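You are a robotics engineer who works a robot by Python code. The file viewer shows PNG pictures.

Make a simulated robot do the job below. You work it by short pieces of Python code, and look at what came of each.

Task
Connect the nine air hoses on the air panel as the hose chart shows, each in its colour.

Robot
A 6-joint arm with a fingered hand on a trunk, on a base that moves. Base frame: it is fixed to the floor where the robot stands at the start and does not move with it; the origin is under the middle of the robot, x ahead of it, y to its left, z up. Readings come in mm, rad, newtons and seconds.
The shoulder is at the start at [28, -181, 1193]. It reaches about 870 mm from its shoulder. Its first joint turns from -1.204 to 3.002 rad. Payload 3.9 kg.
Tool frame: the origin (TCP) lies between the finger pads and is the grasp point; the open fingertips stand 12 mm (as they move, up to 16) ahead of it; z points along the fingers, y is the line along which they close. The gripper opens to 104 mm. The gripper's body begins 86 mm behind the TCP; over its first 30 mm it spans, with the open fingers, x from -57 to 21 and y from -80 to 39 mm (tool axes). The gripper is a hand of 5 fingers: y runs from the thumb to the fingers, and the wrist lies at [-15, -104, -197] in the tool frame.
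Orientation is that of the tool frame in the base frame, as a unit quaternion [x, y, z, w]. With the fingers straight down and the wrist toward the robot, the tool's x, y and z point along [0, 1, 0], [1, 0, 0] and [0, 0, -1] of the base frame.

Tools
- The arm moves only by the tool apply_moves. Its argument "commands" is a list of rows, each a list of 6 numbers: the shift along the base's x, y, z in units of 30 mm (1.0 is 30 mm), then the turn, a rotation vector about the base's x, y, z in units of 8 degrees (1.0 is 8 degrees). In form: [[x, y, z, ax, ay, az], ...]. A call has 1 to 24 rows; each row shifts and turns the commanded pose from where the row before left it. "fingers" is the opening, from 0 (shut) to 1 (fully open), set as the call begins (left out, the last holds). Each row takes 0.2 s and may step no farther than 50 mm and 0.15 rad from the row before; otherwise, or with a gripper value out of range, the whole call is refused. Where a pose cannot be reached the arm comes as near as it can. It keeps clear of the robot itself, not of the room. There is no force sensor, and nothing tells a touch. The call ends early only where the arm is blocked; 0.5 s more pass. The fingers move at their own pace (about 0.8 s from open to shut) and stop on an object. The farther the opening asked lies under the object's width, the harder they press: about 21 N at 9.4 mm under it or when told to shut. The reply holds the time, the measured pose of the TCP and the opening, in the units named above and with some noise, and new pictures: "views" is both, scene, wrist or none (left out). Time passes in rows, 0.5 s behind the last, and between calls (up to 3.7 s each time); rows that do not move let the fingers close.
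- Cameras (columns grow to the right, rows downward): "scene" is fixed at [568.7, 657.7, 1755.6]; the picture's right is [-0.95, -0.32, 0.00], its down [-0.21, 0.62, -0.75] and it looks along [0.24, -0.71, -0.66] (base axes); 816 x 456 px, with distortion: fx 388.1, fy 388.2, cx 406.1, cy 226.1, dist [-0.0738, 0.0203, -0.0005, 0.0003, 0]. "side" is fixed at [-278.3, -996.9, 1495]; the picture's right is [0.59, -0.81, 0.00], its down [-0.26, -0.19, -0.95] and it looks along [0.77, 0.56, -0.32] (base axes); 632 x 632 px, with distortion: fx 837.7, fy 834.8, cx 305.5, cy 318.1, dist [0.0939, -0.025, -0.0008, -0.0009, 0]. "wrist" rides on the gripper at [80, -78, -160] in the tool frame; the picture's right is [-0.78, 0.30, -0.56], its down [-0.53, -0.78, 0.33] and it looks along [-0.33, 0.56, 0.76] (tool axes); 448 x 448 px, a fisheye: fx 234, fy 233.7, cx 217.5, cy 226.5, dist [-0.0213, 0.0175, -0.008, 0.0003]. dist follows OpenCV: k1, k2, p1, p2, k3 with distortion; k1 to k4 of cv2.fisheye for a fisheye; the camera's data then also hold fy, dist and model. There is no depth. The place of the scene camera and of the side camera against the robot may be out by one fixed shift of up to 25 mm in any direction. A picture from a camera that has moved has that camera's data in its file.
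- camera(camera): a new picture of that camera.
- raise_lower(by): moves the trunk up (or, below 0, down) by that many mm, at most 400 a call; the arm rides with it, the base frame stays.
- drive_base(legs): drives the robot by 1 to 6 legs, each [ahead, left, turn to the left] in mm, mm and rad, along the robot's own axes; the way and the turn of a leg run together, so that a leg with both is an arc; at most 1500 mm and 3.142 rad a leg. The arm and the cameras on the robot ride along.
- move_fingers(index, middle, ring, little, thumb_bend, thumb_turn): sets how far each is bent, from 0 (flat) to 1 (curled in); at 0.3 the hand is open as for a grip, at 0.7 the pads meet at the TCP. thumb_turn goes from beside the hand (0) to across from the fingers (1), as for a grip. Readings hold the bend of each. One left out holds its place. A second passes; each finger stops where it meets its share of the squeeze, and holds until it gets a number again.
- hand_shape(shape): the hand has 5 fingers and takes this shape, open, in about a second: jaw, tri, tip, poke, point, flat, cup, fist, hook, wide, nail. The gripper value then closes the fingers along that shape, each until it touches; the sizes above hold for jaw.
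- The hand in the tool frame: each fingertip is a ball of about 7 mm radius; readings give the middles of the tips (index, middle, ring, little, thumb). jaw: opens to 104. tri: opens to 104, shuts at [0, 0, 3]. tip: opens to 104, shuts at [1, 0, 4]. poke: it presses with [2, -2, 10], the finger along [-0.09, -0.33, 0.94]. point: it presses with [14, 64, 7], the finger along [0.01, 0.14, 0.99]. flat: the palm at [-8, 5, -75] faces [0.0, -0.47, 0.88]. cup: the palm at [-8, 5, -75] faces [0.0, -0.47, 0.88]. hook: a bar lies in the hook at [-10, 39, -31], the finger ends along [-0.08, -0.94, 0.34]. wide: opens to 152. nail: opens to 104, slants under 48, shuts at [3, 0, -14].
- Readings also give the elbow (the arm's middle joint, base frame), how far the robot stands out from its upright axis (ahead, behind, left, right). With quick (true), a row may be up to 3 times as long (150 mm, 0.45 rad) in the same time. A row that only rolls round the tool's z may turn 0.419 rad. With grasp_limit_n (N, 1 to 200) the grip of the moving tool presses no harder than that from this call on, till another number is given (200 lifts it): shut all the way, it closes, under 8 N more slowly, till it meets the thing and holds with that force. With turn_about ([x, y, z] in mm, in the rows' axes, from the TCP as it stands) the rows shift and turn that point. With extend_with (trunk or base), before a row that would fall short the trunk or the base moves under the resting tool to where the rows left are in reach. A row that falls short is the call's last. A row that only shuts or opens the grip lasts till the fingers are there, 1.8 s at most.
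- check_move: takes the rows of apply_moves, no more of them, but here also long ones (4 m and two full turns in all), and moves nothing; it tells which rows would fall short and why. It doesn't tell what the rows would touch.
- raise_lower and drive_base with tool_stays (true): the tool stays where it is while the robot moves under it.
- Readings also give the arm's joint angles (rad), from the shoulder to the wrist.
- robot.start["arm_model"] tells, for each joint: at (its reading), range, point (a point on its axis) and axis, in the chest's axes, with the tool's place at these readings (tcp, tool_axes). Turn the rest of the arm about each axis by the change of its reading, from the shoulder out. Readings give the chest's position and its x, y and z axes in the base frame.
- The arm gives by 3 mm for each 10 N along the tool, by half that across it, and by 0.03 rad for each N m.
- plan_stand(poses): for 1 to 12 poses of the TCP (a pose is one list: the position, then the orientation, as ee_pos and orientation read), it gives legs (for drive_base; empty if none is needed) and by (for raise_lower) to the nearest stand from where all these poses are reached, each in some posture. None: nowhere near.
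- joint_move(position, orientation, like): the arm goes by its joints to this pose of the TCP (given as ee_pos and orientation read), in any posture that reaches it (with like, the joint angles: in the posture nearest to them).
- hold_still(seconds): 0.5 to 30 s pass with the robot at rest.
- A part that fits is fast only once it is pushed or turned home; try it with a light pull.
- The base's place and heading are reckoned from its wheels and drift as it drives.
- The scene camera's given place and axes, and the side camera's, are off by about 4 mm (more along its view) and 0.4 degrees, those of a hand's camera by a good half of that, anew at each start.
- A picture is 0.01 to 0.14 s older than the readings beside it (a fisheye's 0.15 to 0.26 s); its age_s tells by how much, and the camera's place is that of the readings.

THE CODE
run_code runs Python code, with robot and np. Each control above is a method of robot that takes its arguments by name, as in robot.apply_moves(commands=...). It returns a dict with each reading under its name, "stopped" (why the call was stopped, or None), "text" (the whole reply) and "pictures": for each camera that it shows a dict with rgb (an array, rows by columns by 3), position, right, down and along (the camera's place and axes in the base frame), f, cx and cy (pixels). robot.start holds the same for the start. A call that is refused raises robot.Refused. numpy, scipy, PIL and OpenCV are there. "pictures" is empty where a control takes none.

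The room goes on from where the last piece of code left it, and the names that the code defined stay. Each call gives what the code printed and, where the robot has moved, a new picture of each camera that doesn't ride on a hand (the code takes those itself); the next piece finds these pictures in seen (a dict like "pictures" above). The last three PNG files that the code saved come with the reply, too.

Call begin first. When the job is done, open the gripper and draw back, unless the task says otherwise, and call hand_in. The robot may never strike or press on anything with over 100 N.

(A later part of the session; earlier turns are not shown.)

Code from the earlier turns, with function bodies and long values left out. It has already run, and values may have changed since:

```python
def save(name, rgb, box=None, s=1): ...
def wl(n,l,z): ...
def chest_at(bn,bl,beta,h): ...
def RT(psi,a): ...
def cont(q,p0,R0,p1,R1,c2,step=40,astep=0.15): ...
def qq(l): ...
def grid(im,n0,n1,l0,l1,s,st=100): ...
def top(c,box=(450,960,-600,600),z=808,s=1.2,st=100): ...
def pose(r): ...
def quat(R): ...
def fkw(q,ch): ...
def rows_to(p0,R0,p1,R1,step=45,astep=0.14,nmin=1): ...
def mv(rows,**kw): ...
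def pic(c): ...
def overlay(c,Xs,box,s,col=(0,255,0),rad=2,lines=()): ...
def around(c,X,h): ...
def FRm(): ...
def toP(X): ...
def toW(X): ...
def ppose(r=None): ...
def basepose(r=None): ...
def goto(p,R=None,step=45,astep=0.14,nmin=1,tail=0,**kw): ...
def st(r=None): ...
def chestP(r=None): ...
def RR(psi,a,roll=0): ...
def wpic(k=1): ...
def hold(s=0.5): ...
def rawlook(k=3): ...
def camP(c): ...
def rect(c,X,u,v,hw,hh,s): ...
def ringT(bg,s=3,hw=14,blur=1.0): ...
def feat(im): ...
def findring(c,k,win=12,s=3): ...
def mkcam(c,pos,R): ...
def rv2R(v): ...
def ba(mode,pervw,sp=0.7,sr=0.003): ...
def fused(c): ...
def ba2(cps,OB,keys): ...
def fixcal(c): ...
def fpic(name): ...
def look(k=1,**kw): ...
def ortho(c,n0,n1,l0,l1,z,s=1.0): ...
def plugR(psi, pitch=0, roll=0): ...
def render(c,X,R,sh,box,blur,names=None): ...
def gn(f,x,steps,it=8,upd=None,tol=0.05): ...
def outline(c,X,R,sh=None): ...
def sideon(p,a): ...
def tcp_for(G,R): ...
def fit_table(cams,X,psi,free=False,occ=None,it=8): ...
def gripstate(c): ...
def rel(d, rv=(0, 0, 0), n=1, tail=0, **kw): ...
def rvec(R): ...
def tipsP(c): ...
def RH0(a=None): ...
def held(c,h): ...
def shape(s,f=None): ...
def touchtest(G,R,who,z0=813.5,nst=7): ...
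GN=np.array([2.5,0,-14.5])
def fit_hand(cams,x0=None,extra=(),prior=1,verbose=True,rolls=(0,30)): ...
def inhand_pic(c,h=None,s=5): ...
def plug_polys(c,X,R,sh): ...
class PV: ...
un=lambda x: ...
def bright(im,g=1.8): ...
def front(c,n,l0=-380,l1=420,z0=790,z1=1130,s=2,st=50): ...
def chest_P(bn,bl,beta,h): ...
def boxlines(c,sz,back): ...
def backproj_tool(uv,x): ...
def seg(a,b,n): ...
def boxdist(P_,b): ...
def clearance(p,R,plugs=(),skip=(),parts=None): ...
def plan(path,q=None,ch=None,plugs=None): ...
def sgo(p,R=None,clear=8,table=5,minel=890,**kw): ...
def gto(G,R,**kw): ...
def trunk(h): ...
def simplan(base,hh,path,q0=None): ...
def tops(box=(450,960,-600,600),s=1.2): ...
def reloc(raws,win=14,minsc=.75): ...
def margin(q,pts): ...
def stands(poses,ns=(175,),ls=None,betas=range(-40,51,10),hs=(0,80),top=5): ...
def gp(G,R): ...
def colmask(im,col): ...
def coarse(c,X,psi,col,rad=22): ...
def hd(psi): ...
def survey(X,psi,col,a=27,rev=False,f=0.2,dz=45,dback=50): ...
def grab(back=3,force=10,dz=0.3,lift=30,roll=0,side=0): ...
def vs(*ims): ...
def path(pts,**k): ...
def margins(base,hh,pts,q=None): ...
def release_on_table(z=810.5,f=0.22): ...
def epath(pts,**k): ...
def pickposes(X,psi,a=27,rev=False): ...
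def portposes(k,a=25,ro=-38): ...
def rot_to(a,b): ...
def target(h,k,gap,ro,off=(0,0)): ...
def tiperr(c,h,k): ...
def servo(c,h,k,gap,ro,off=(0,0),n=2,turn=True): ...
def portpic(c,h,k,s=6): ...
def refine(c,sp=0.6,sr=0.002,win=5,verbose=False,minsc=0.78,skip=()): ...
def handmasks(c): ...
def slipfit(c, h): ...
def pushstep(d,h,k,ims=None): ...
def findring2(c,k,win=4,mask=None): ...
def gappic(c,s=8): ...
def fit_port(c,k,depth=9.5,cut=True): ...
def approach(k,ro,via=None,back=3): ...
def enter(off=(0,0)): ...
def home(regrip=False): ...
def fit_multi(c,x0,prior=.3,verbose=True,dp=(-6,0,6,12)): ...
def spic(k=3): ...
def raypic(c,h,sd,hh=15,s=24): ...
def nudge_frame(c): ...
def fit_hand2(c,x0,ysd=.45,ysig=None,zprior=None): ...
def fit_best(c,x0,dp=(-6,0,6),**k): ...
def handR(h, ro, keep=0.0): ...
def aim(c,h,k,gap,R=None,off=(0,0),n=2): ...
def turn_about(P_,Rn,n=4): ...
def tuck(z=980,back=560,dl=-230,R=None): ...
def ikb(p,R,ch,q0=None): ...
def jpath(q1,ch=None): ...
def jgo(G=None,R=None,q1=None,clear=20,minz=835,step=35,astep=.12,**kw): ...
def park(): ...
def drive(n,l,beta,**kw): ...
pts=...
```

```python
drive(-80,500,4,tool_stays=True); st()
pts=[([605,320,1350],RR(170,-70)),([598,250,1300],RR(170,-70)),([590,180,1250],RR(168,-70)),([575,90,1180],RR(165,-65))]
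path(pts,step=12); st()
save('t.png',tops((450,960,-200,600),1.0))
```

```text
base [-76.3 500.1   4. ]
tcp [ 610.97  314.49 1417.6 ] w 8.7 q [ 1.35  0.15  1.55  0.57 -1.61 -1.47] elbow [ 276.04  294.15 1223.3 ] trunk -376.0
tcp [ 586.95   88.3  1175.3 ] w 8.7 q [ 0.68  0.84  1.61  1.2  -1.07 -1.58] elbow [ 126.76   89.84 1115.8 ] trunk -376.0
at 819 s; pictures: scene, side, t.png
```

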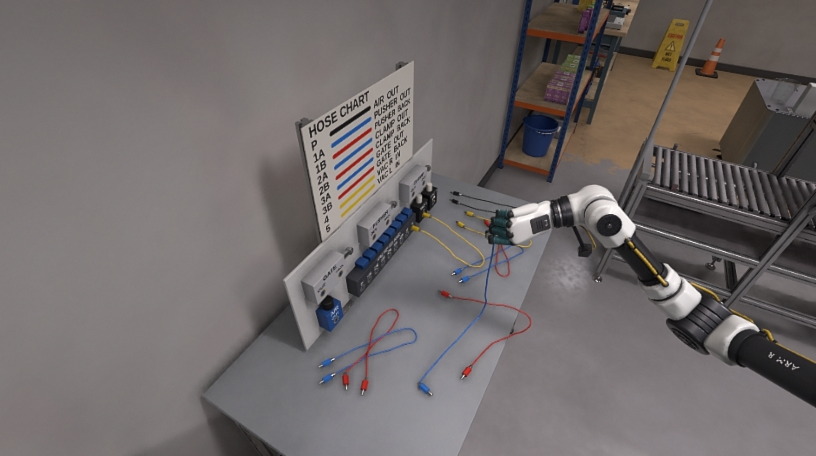

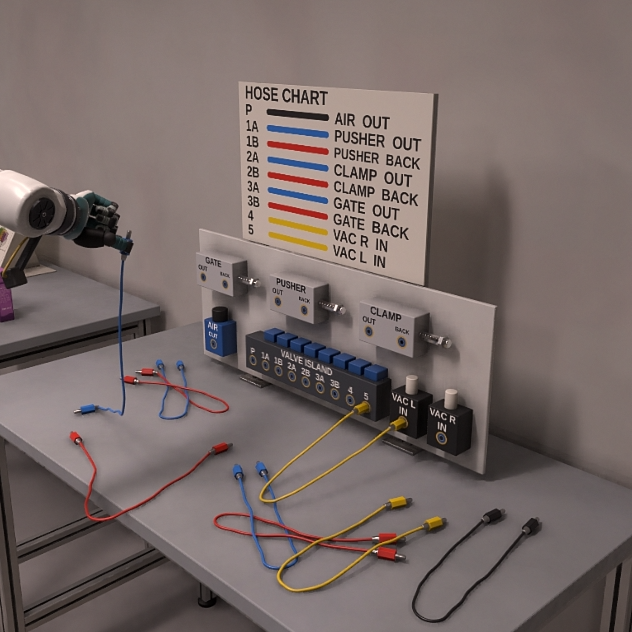

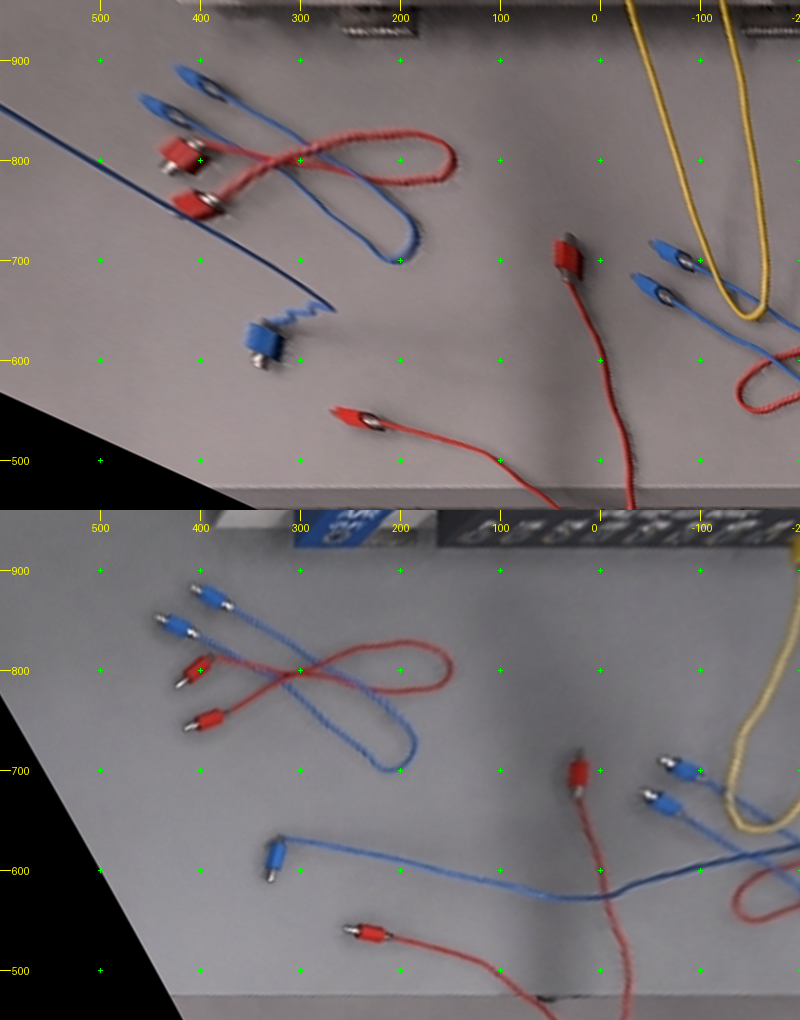

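```python
drive(-76,345,4); st()
save('t.png',tops((450,960,-200,600),1.0))
```

```text
base [-78.4 343.3   4.1]
tcp [ 587.89  -69.24 1176.9 ] w 8.7 q [ 0.68  0.84  1.61  1.2  -1.07 -1.58] elbow [ 122.19  -66.92 1116.1 ] trunk -376.0
at 821 s; pictures: scene, side, t.png
```

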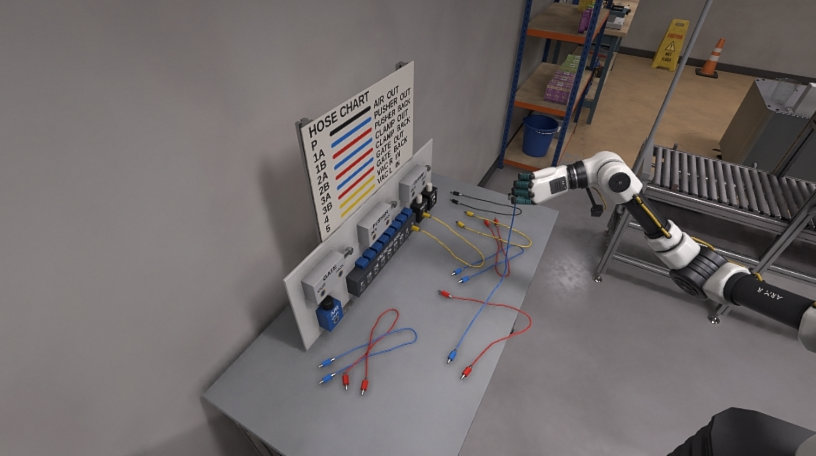

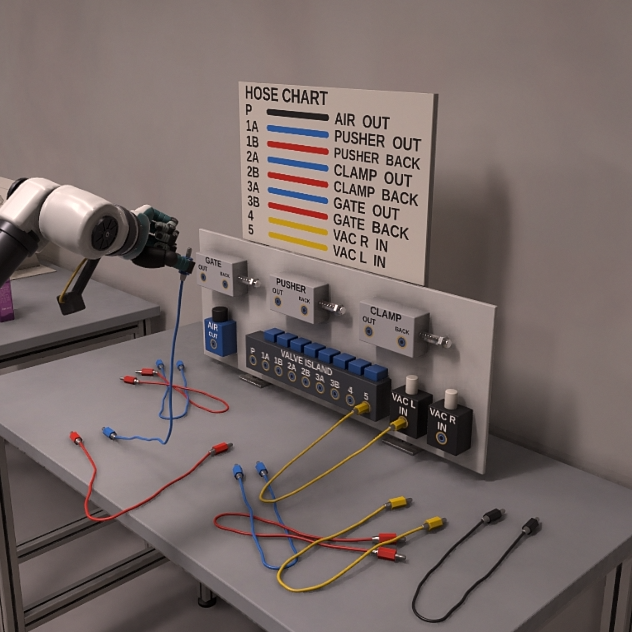

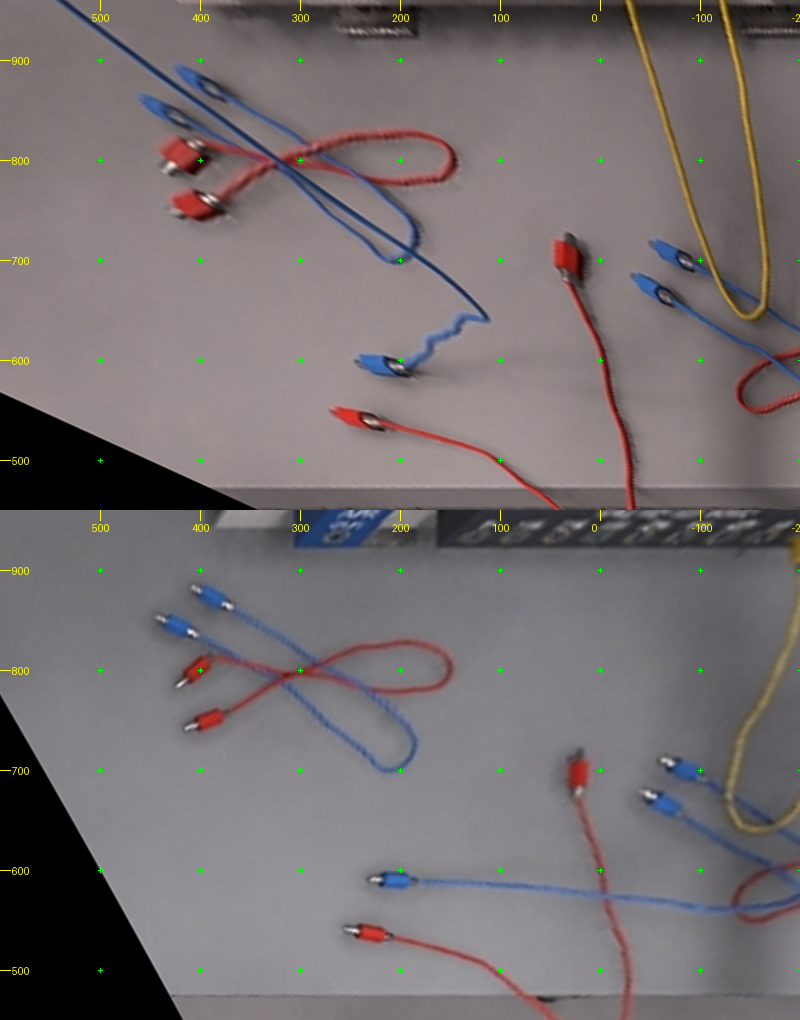

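```python
pts=[([610,-30,1120],RR(168,-60)),([660,20,1040],RR(170,-50))]
print(margins(basepose(),78,pts))
path(pts,step=12); st()
for b in [(60,345,8),(168,345,9),(168,380,5),(168,320,12)]:
    print(b,margins(b,78,[([660,20,1040],RR(170,-50)),([700,45,980],RR(172,-40)),([750,70,900],RR(175,-25)),([785,88,812],RR(178,-12))]))
save('t.png',tops((450,960,-200,600),1.0))
```

```text
['2.0[0.7, 0.7, 1.5, 1.1, -1.1, -1.7]', '2.2[1.0, 0.4, 1.0, 1.0, -1.2, -1.9]']
tcp [ 673.68   17.43 1031.5 ] w 8.3 q [ 0.97  0.41  0.99  0.95 -1.19 -1.87] elbow [ 220.32   51.11 1118.9 ] trunk -376.0
(60, 345, 8) ['0.8[0.2, 0.9, 1.9, 1.2, -0.9, -1.4]', '2.1[0.5, 0.6, 1.5, 1.1, -1.2, -1.5]', '1.2[1.0, 0.4, 0.7, 0.9, -1.3, -1.8]', 'X']
(168, 345, 9) ['X', '0.1[-0.1, 1.1, 2.0, 1.3, -0.8, -1.2]', '2.2[0.4, 0.6, 1.5, 1.1, -1.4, -1.5]', '1.3[0.8, 0.4, 0.7, 0.9, -1.4, -1.8]']
(168, 380, 5) ['X', '0.7[0.1, 1.0, 1.9, 1.4, -1.0, -1.4]', '2.4[0.5, 0.5, 1.4, 1.1, -1.4, -1.6]', 'X']
(168, 320, 12) ['X', '-0.6[-0.3, 1.3, 2.1, 1.2, -0.5, -1.0]', '2.0[0.3, 0.6, 1.6, 1.2, -1.3, -1.4]', '1.9[0.7, 0.4, 0.9, 1.0, -1.4, -1.7]']
at 826 s; pictures: scene, side, t.png
```

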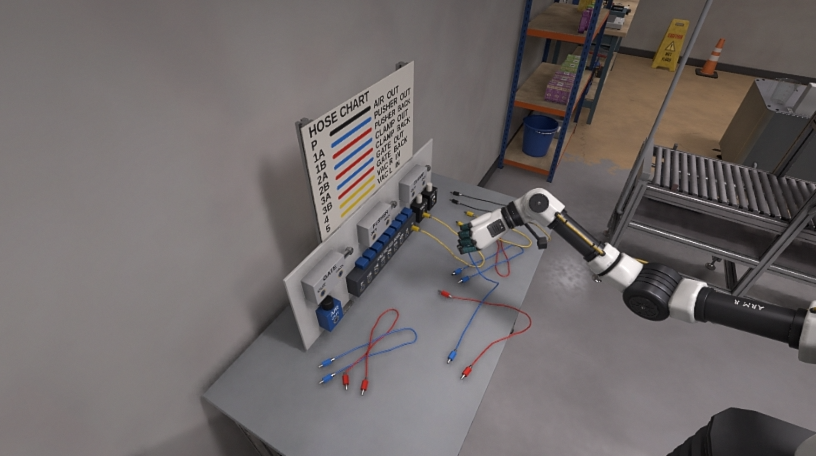

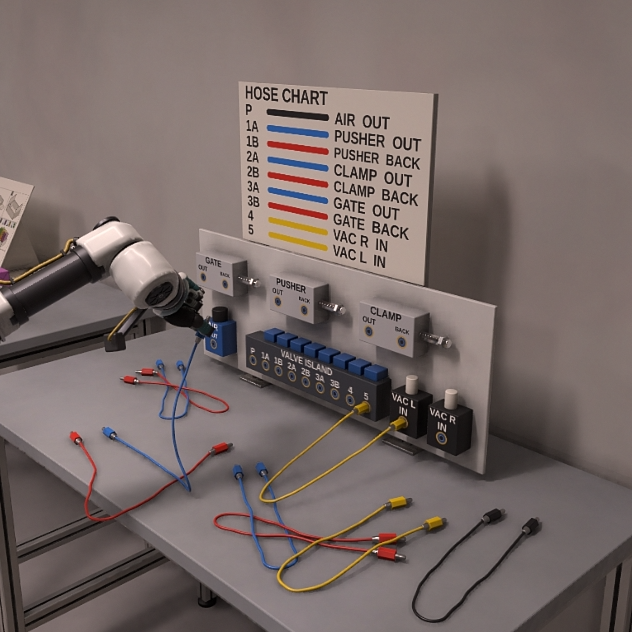

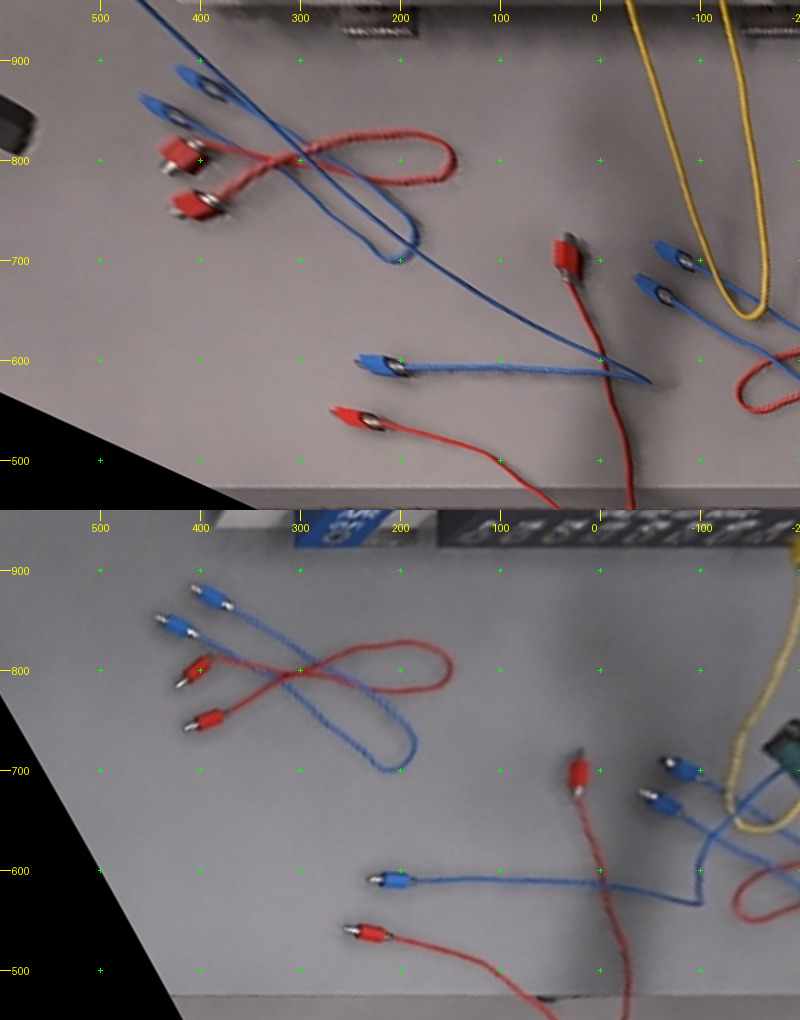

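```python
drive(20,440,6); st()
pts=[([750,170,980],RR(172,-42))]
print(margins(basepose(),78,pts))
path(pts,step=12); st()
save('t.png',tops((450,960,-200,600),1.0))
```

```text
base [ 19.7 442.9   6.1]
tcp [ 783.28  141.92 1031.  ] w 8.4 q [ 0.97  0.41  0.98  0.95 -1.19 -1.88] elbow [ 329.34  160.17 1119.2 ] trunk -376.0
['2.1[0.9, 0.4, 1.0, 0.9, -1.2, -1.8]']
tcp [762.29 171.17 971.4 ] w 8.4 q [ 0.91  0.36  0.97  0.91 -1.22 -1.81] elbow [ 325.26  173.78 1102.4 ] trunk -376.0
at 830 s; pictures: scene, side, t.png
```

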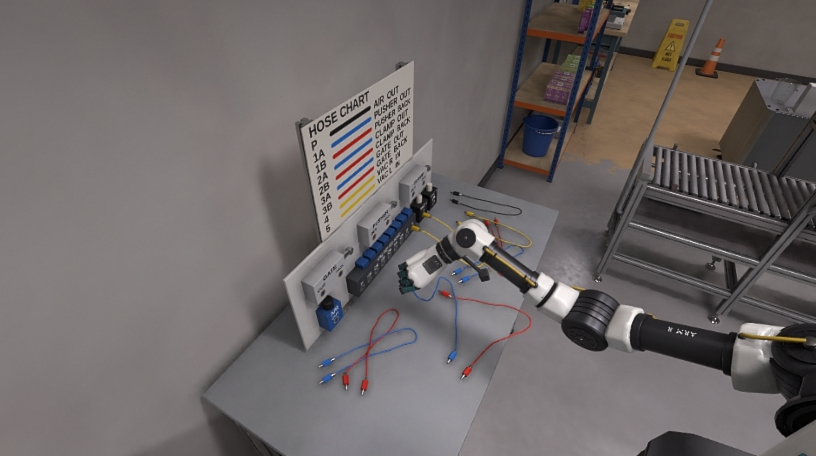

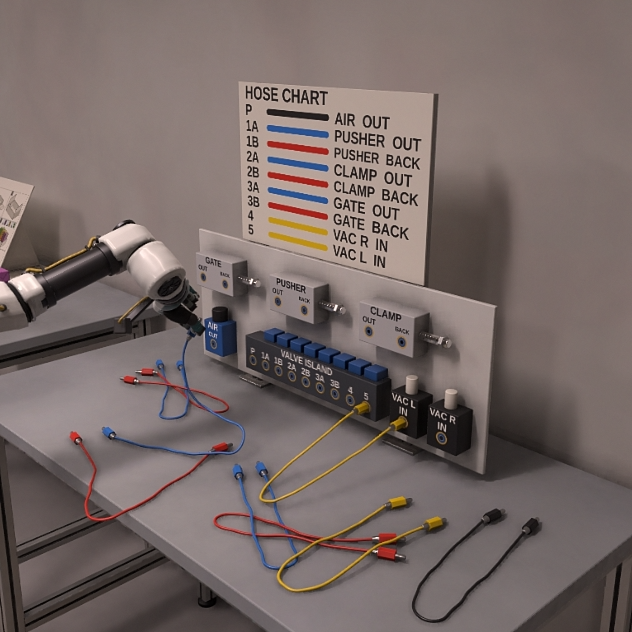

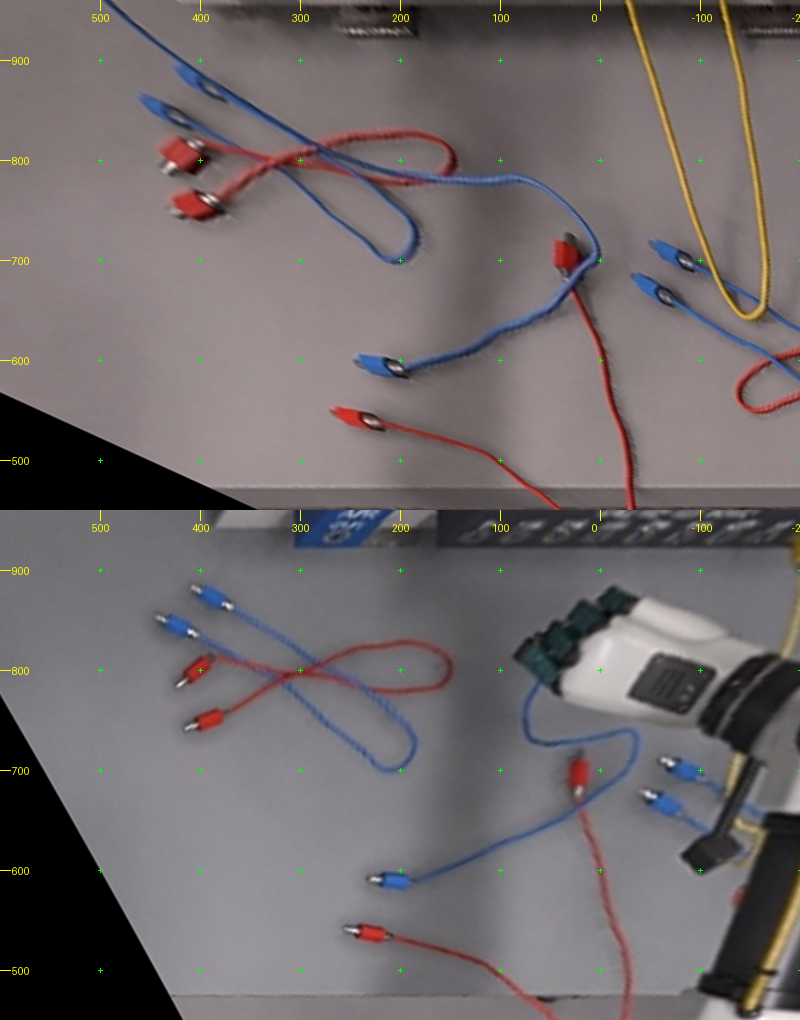

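```python
drive(100,400,8,tool_stays=True); st()
pts=[([740,130,920],RR(176,-25)),([735,115,880],RR(180,-15))]
print(margins(basepose(),78,pts))
path(pts,step=10); st()
save('t.png',tops((450,960,-200,600),1.0))
```

```text
base [ 98.5 402.2   8.5]
tcp [761.15 170.77 971.8 ] w 8.4 q [ 0.53  0.44  1.59  0.9  -1.27 -1.48] elbow [ 325.39  112.   1023.1 ] trunk -376.0
['2.5[0.7, 0.5, 1.2, 1.0, -1.5, -1.6]', '1.4[0.9, 0.4, 0.8, 1.0, -1.5, -1.8]']
tcp [740.93 114.51 865.5 ] w 8.5 q [ 0.94  0.43  0.65  0.94 -1.52 -1.85] elbow [ 414.35  124.53 1112.6 ] trunk -376.0
at 837 s; pictures: scene, side, t.png
```

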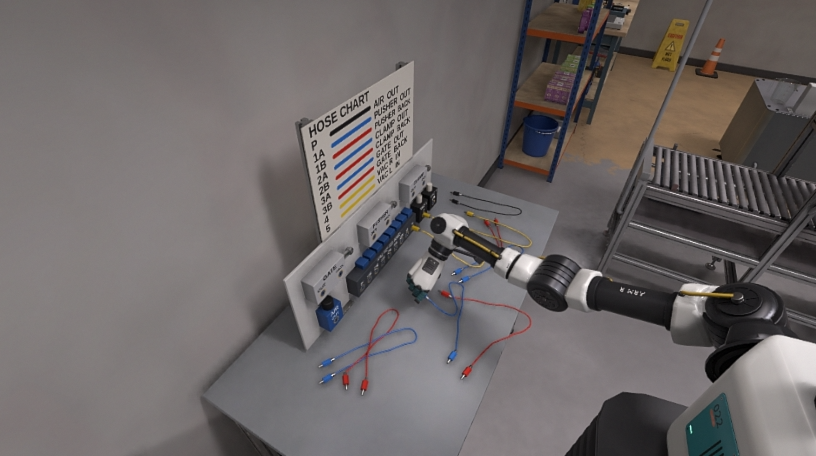

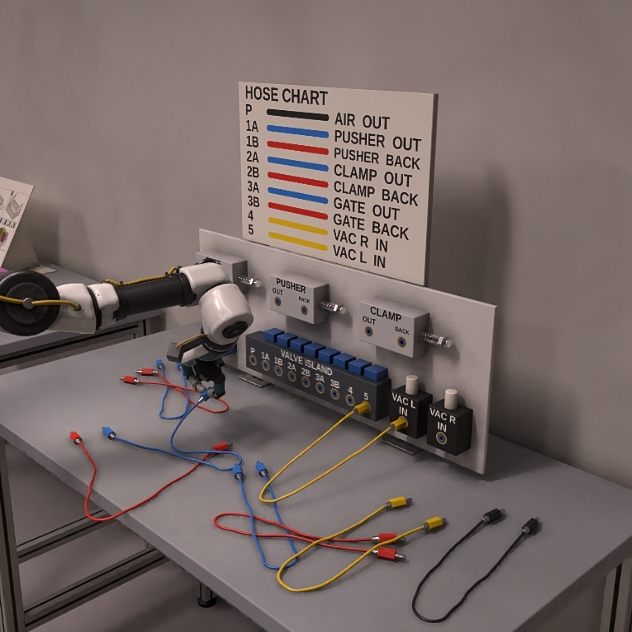

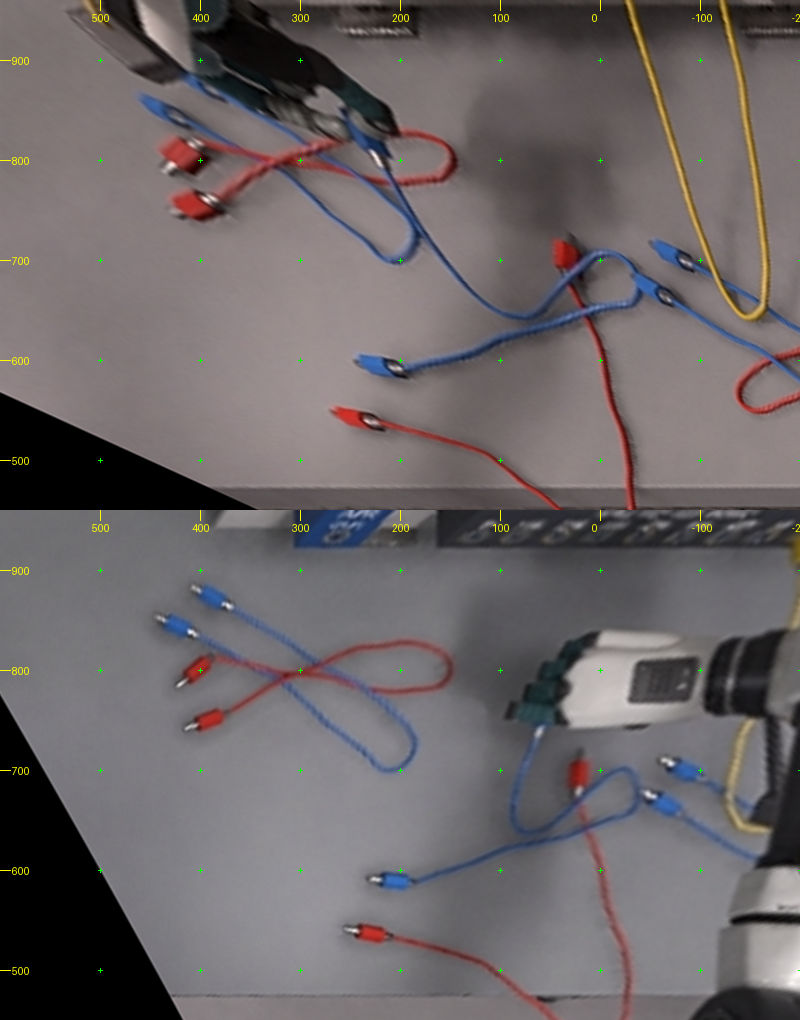

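```python
pts=[([730,130,960],RR(176,-35)),([720,150,1040],RR(172,-50))]
path(pts,step=12)
drive(-20,470,5,tool_stays=True); st()
pts=[([670,190,1150],RR(170,-62)),([630,220,1280],RR(170,-70)),([620,240,1420],RR(170,-70))]
print(margins(basepose(),78,pts))
path(pts,step=12); st()
bn,bl,b=basepose()
drive(-70,bl+175,b); hold(1.5); st()
```

```text
base [-18.1 473.7   4.7]
tcp [ 737.07  149.76 1033.9 ] w 8.3 q [ 0.98  0.43  0.97  0.99 -1.21 -1.91] elbow [ 287.99  174.54 1126.8 ] trunk -376.0
['2.6[0.7, 0.5, 1.6, 0.9, -1.2, -1.6]', '2.5[0.9, 0.5, 1.9, 0.8, -1.4, -1.4]', '1.5[1.3, 0.3, 1.7, 0.7, -1.7, -1.4]']
tcp [ 635.14  237.49 1419.  ] w 8.3 q [ 1.3   0.32  1.7   0.72 -1.68 -1.39] elbow [ 332.23  215.07 1210.5 ] trunk -376.0
base [-72.5 643.5   4.8]
tcp [ 582.97  411.34 1421.1 ] w 8.3 q [ 1.3   0.32  1.7   0.72 -1.68 -1.39] elbow [ 276.44  386.37 1214.5 ] trunk -376.0
at 859 s; pictures: scene, side
```

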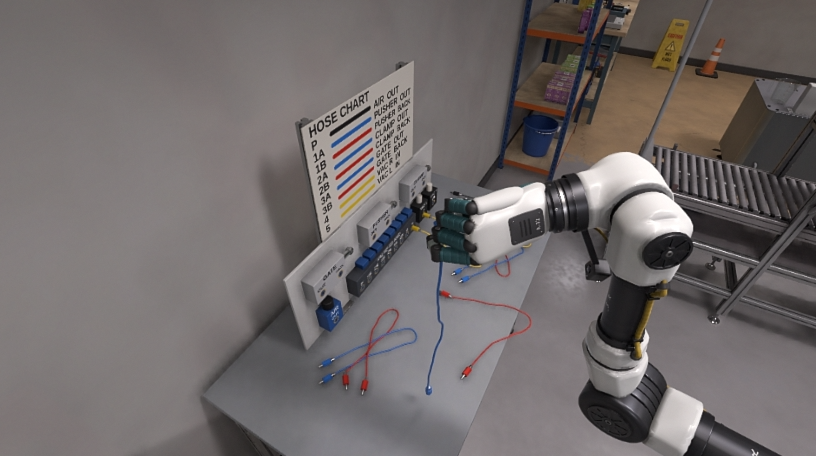

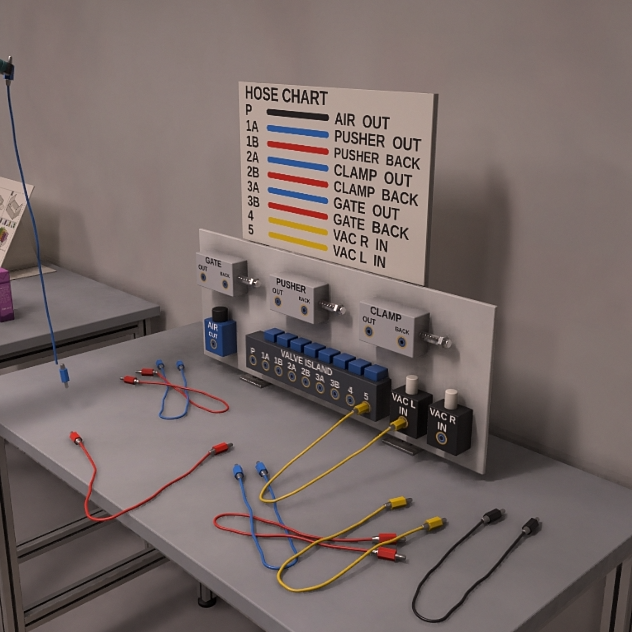

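```python
hold(3)
pts=[([610,410,1350],RR(170,-70)),([605,340,1295],RR(170,-70)),([595,270,1245],RR(168,-70)),([585,210,1180],RR(165,-65))]
print(margins(basepose(),78,pts))
path(pts,step=12); st()
bn,bl,b=basepose(); drive(bn,bl-150,b); st()
save('t.png',tops((450,960,-200,600),1.0))
```

```text
['1.9[1.2, 0.3, 1.7, 0.7, -1.5, -1.5]', '2.3[1.0, 0.6, 1.7, 1.0, -1.3, -1.5]', '1.5[0.8, 0.8, 1.7, 1.2, -1.1, -1.6]', '1.0[0.7, 0.9, 1.6, 1.3, -1.0, -1.6]']
tcp [ 597.53  207.34 1176.1 ] w 7.3 q [ 0.67  0.91  1.56  1.29 -1.04 -1.63] elbow [ 128.59  217.83 1128.3 ] trunk -376.0
base [-71.8 496.1   5.5]
tcp [ 601.35   63.08 1177.3 ] w 7.4 q [ 0.67  0.91  1.56  1.29 -1.05 -1.63] elbow [ 134.34   70.05 1129.6 ] trunk -376.0
at 877 s; pictures: scene, side, t.png
```

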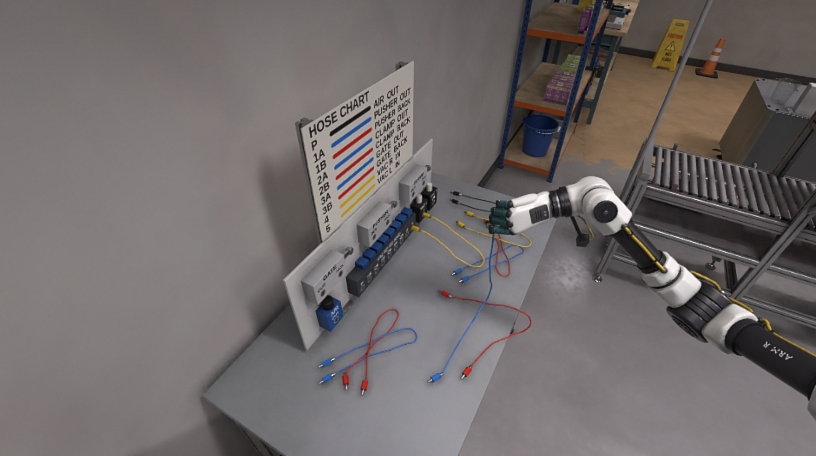

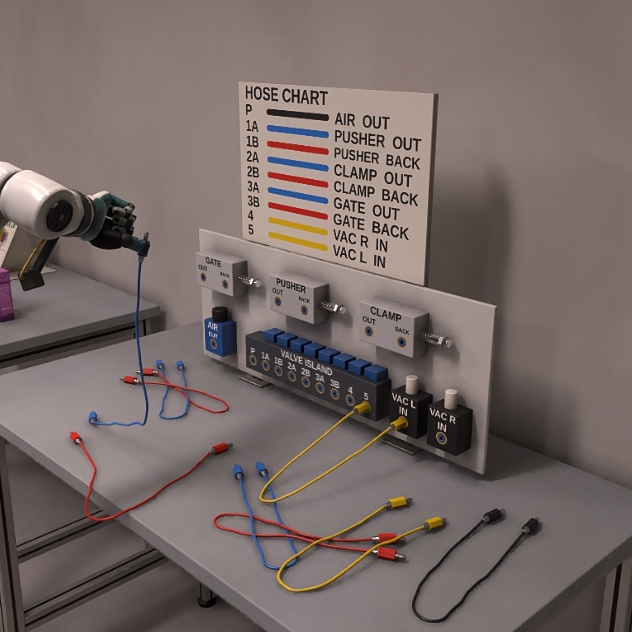

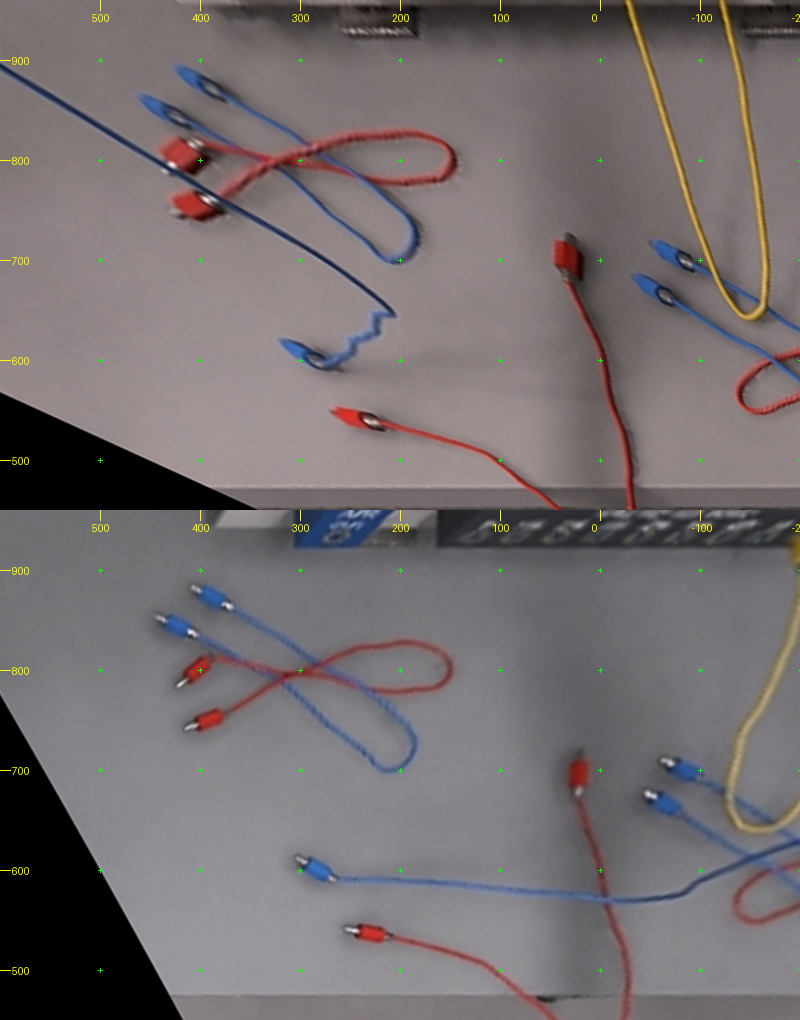

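```python
pts=[([550,70,1110],RR(168,-62)),([545,65,1040],RR(172,-55)),([600,70,1000],RR(176,-48)),([640,80,965],RR(178,-42))]
print(margins(basepose(),78,pts))
path(pts,step=12); st()
save('t.png',tops((450,960,-200,600),1.0))
for b in [(60,400,8),(100,380,8),(140,360,9)]:
    print(b,margins(b,78,[([640,80,965],RR(178,-42)),([700,90,910],RR(180,-30)),([750,100,850],RR(180,-18)),([765,105,812],RR(180,-15))]))
```

```text
['0.3[0.4, 1.1, 1.7, 1.5, -0.8, -1.7]', '0.7[0.4, 1.0, 1.5, 1.6, -1.0, -1.8]', '1.8[0.8, 0.7, 1.0, 1.3, -1.3, -2.1]', 'X']
Traceback (most recent call last):
  File "code121", line 3, in <module>
    path(pts,step=12); st()
    ~~~~^^^^^^^^^^^^^
  File "code63", line 4, in path
    if o is None: raise Exception('path unreachable: '+str([plan([gp(G,R) for G,R in pts[:i+1]]) is not None for i in range(len(pts))]))
                  ^^^^^^^^^^^^^^^^^^^^^^^^^^^^^^^^^^^^^^^^^^^^^^^^^^^^^^^^^^^^^^^^^^^^^^^^^^^^^^^^^^^^^^^^^^^^^^^^^^^^^^^^^^^^^^^^^^^^^^
Exception: path unreachable: [True, True, True, False]
at 877 s; pictures: none, as the robot has not moved
```

```python
path(pts[:3],step=12); st()
drive(60,400,8,tool_stays=True)
pts=[([640,80,965],RR(178,-42)),([700,90,910],RR(180,-30))]
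print(margins(basepose(),78,pts))
path(pts,step=12); st()
save('t.png',tops((450,960,-200,600),1.0))
for b in [(100,380,8),(140,360,9),(165,350,9)]:
    print(b,margins(b,78,[([700,90,910],RR(180,-30)),([750,100,850],RR(180,-18)),([765,105,812],RR(180,-15))]))
```

```text
tcp [611.37  70.9  994.3 ] w 7.4 q [ 0.82  0.7   0.98  1.32 -1.31 -2.08] elbow [ 184.8   123.93 1117.2 ] trunk -376.0
base [ 60.3 398.5   7.4]
['1.2[0.3, 0.8, 1.7, 1.4, -1.1, -1.6]', '2.5[0.7, 0.5, 1.1, 1.1, -1.4, -1.8]']
tcp [709.79  88.01 898.7 ] w 6.5 q [ 0.7   0.54  1.1   1.12 -1.42 -1.82] elbow [ 321.01   82.72 1070.3 ] trunk -376.0
(100, 380, 8) ['2.2[0.5, 0.6, 1.4, 1.2, -1.4, -1.6]', '0.3[1.1, 0.4, 0.3, 0.9, -1.4, -2.0]', 'X']
(140, 360, 9) ['1.9[0.3, 0.7, 1.7, 1.2, -1.3, -1.5]', '2.4[0.6, 0.4, 1.1, 1.0, -1.5, -1.7]', '1.2[0.8, 0.4, 0.7, 0.9, -1.4, -1.9]']
(165, 350, 9) ['1.7[0.2, 0.7, 1.8, 1.3, -1.2, -1.4]', '2.4[0.5, 0.5, 1.3, 1.1, -1.5, -1.6]', '2.1[0.6, 0.4, 1.0, 1.0, -1.4, -1.7]']
at 891 s; pictures: scene, side, t.png
```

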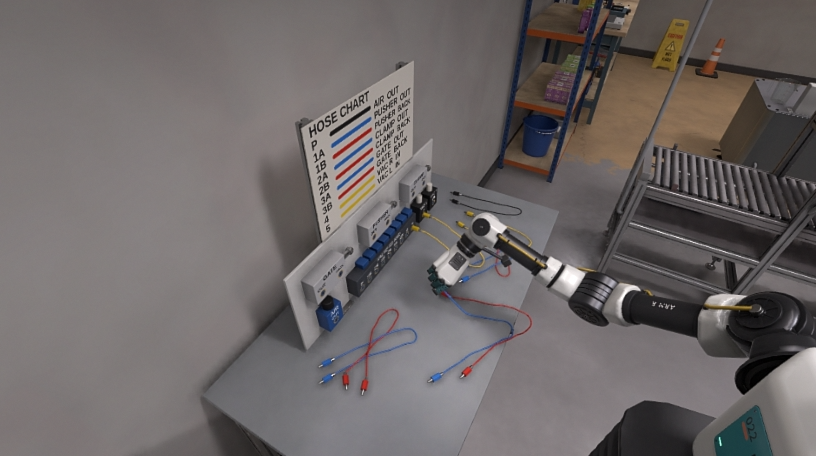

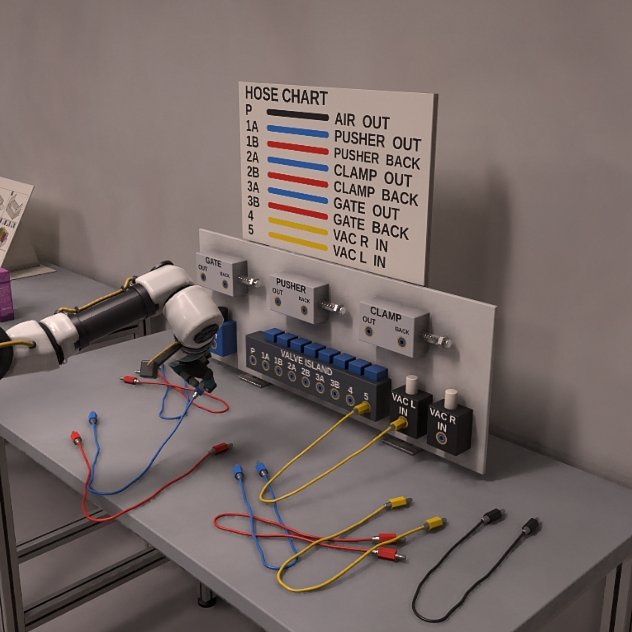

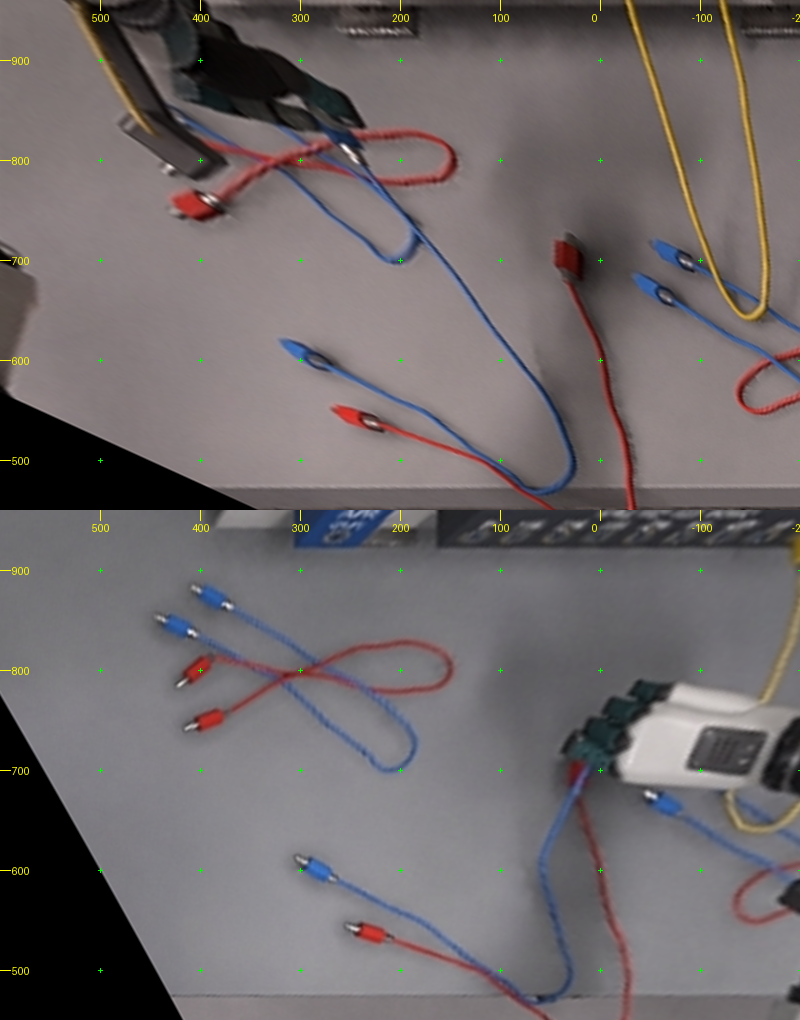

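```python
gto([715,95,860],RR(180,-28),step=12)
drive(160,352,9,tool_stays=True); st()
path([([755,102,835],RR(180,-18)),([765,105,822],RR(180,-15))],step=10,table=0); st()
release_on_table(811)
save('t.png',tops((450,960,-200,600),1.0))
```

```text
base [157.6 354.3   9.2]
tcp [720.33  99.27 848.1 ] w 6.0 q [ 0.26  0.59  1.59  1.18 -1.29 -1.58] elbow [ 325.38    9.3  1012.2 ] trunk -376.0
tcp [770.85 104.05 807.3 ] w 5.4 q [ 0.68  0.4   0.95  0.98 -1.46 -1.74] elbow [ 428.49   81.51 1050.3 ] trunk -376.0
at 905 s; pictures: scene, side, t.png
```

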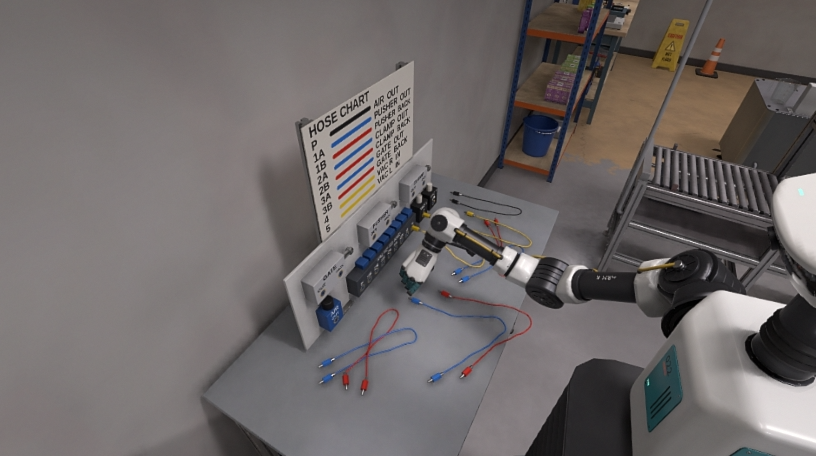

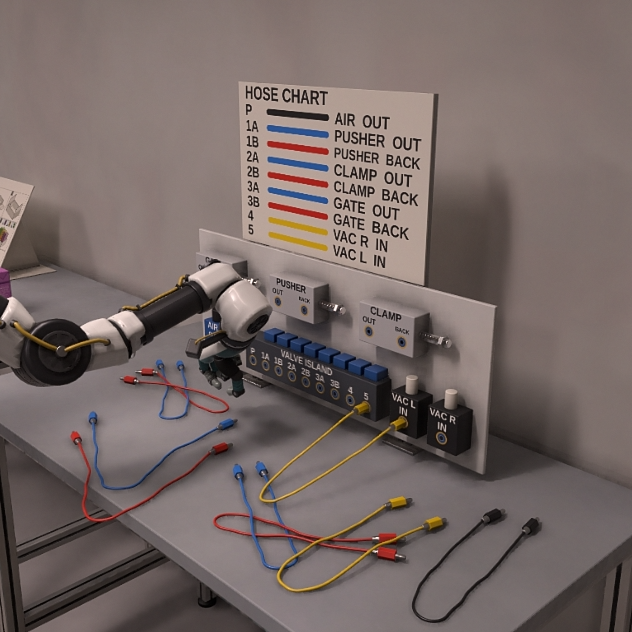

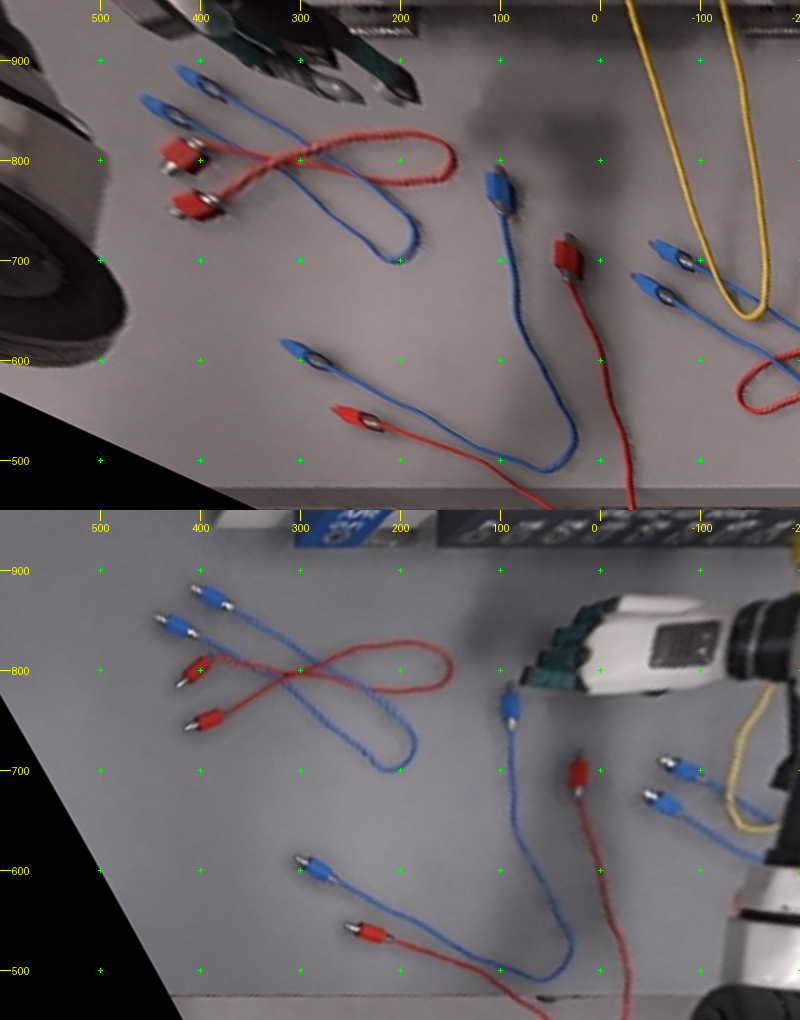

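```python
p,R=ppose(); sgo([p[0]-20,p[1],960],R)
jgo([700,-20,960],RR(60,10))
drive(60,130,0); 
jgo([560,-250,900],RR(40,20)); reloc([rawlook(1)])
c=look(2); st()
save('w.png',bright(c['rgb'],1.3),s=2); save('t.png',top(c,(500,760,-420,0),803,3,50))
```

```text
base [ 64.  135.3   1.2]
too few rings [[('4', array([ 12.65, 115.34]))]]
tcp [ 562.94 -249.02  886.7 ] w 23.5 q [ 0.09  0.45  1.84  0.07 -1.28  1.12] elbow [ 138.67 -190.42  976.9 ] trunk -376.0
at 919 s; pictures: scene, side, w.png, t.png
```

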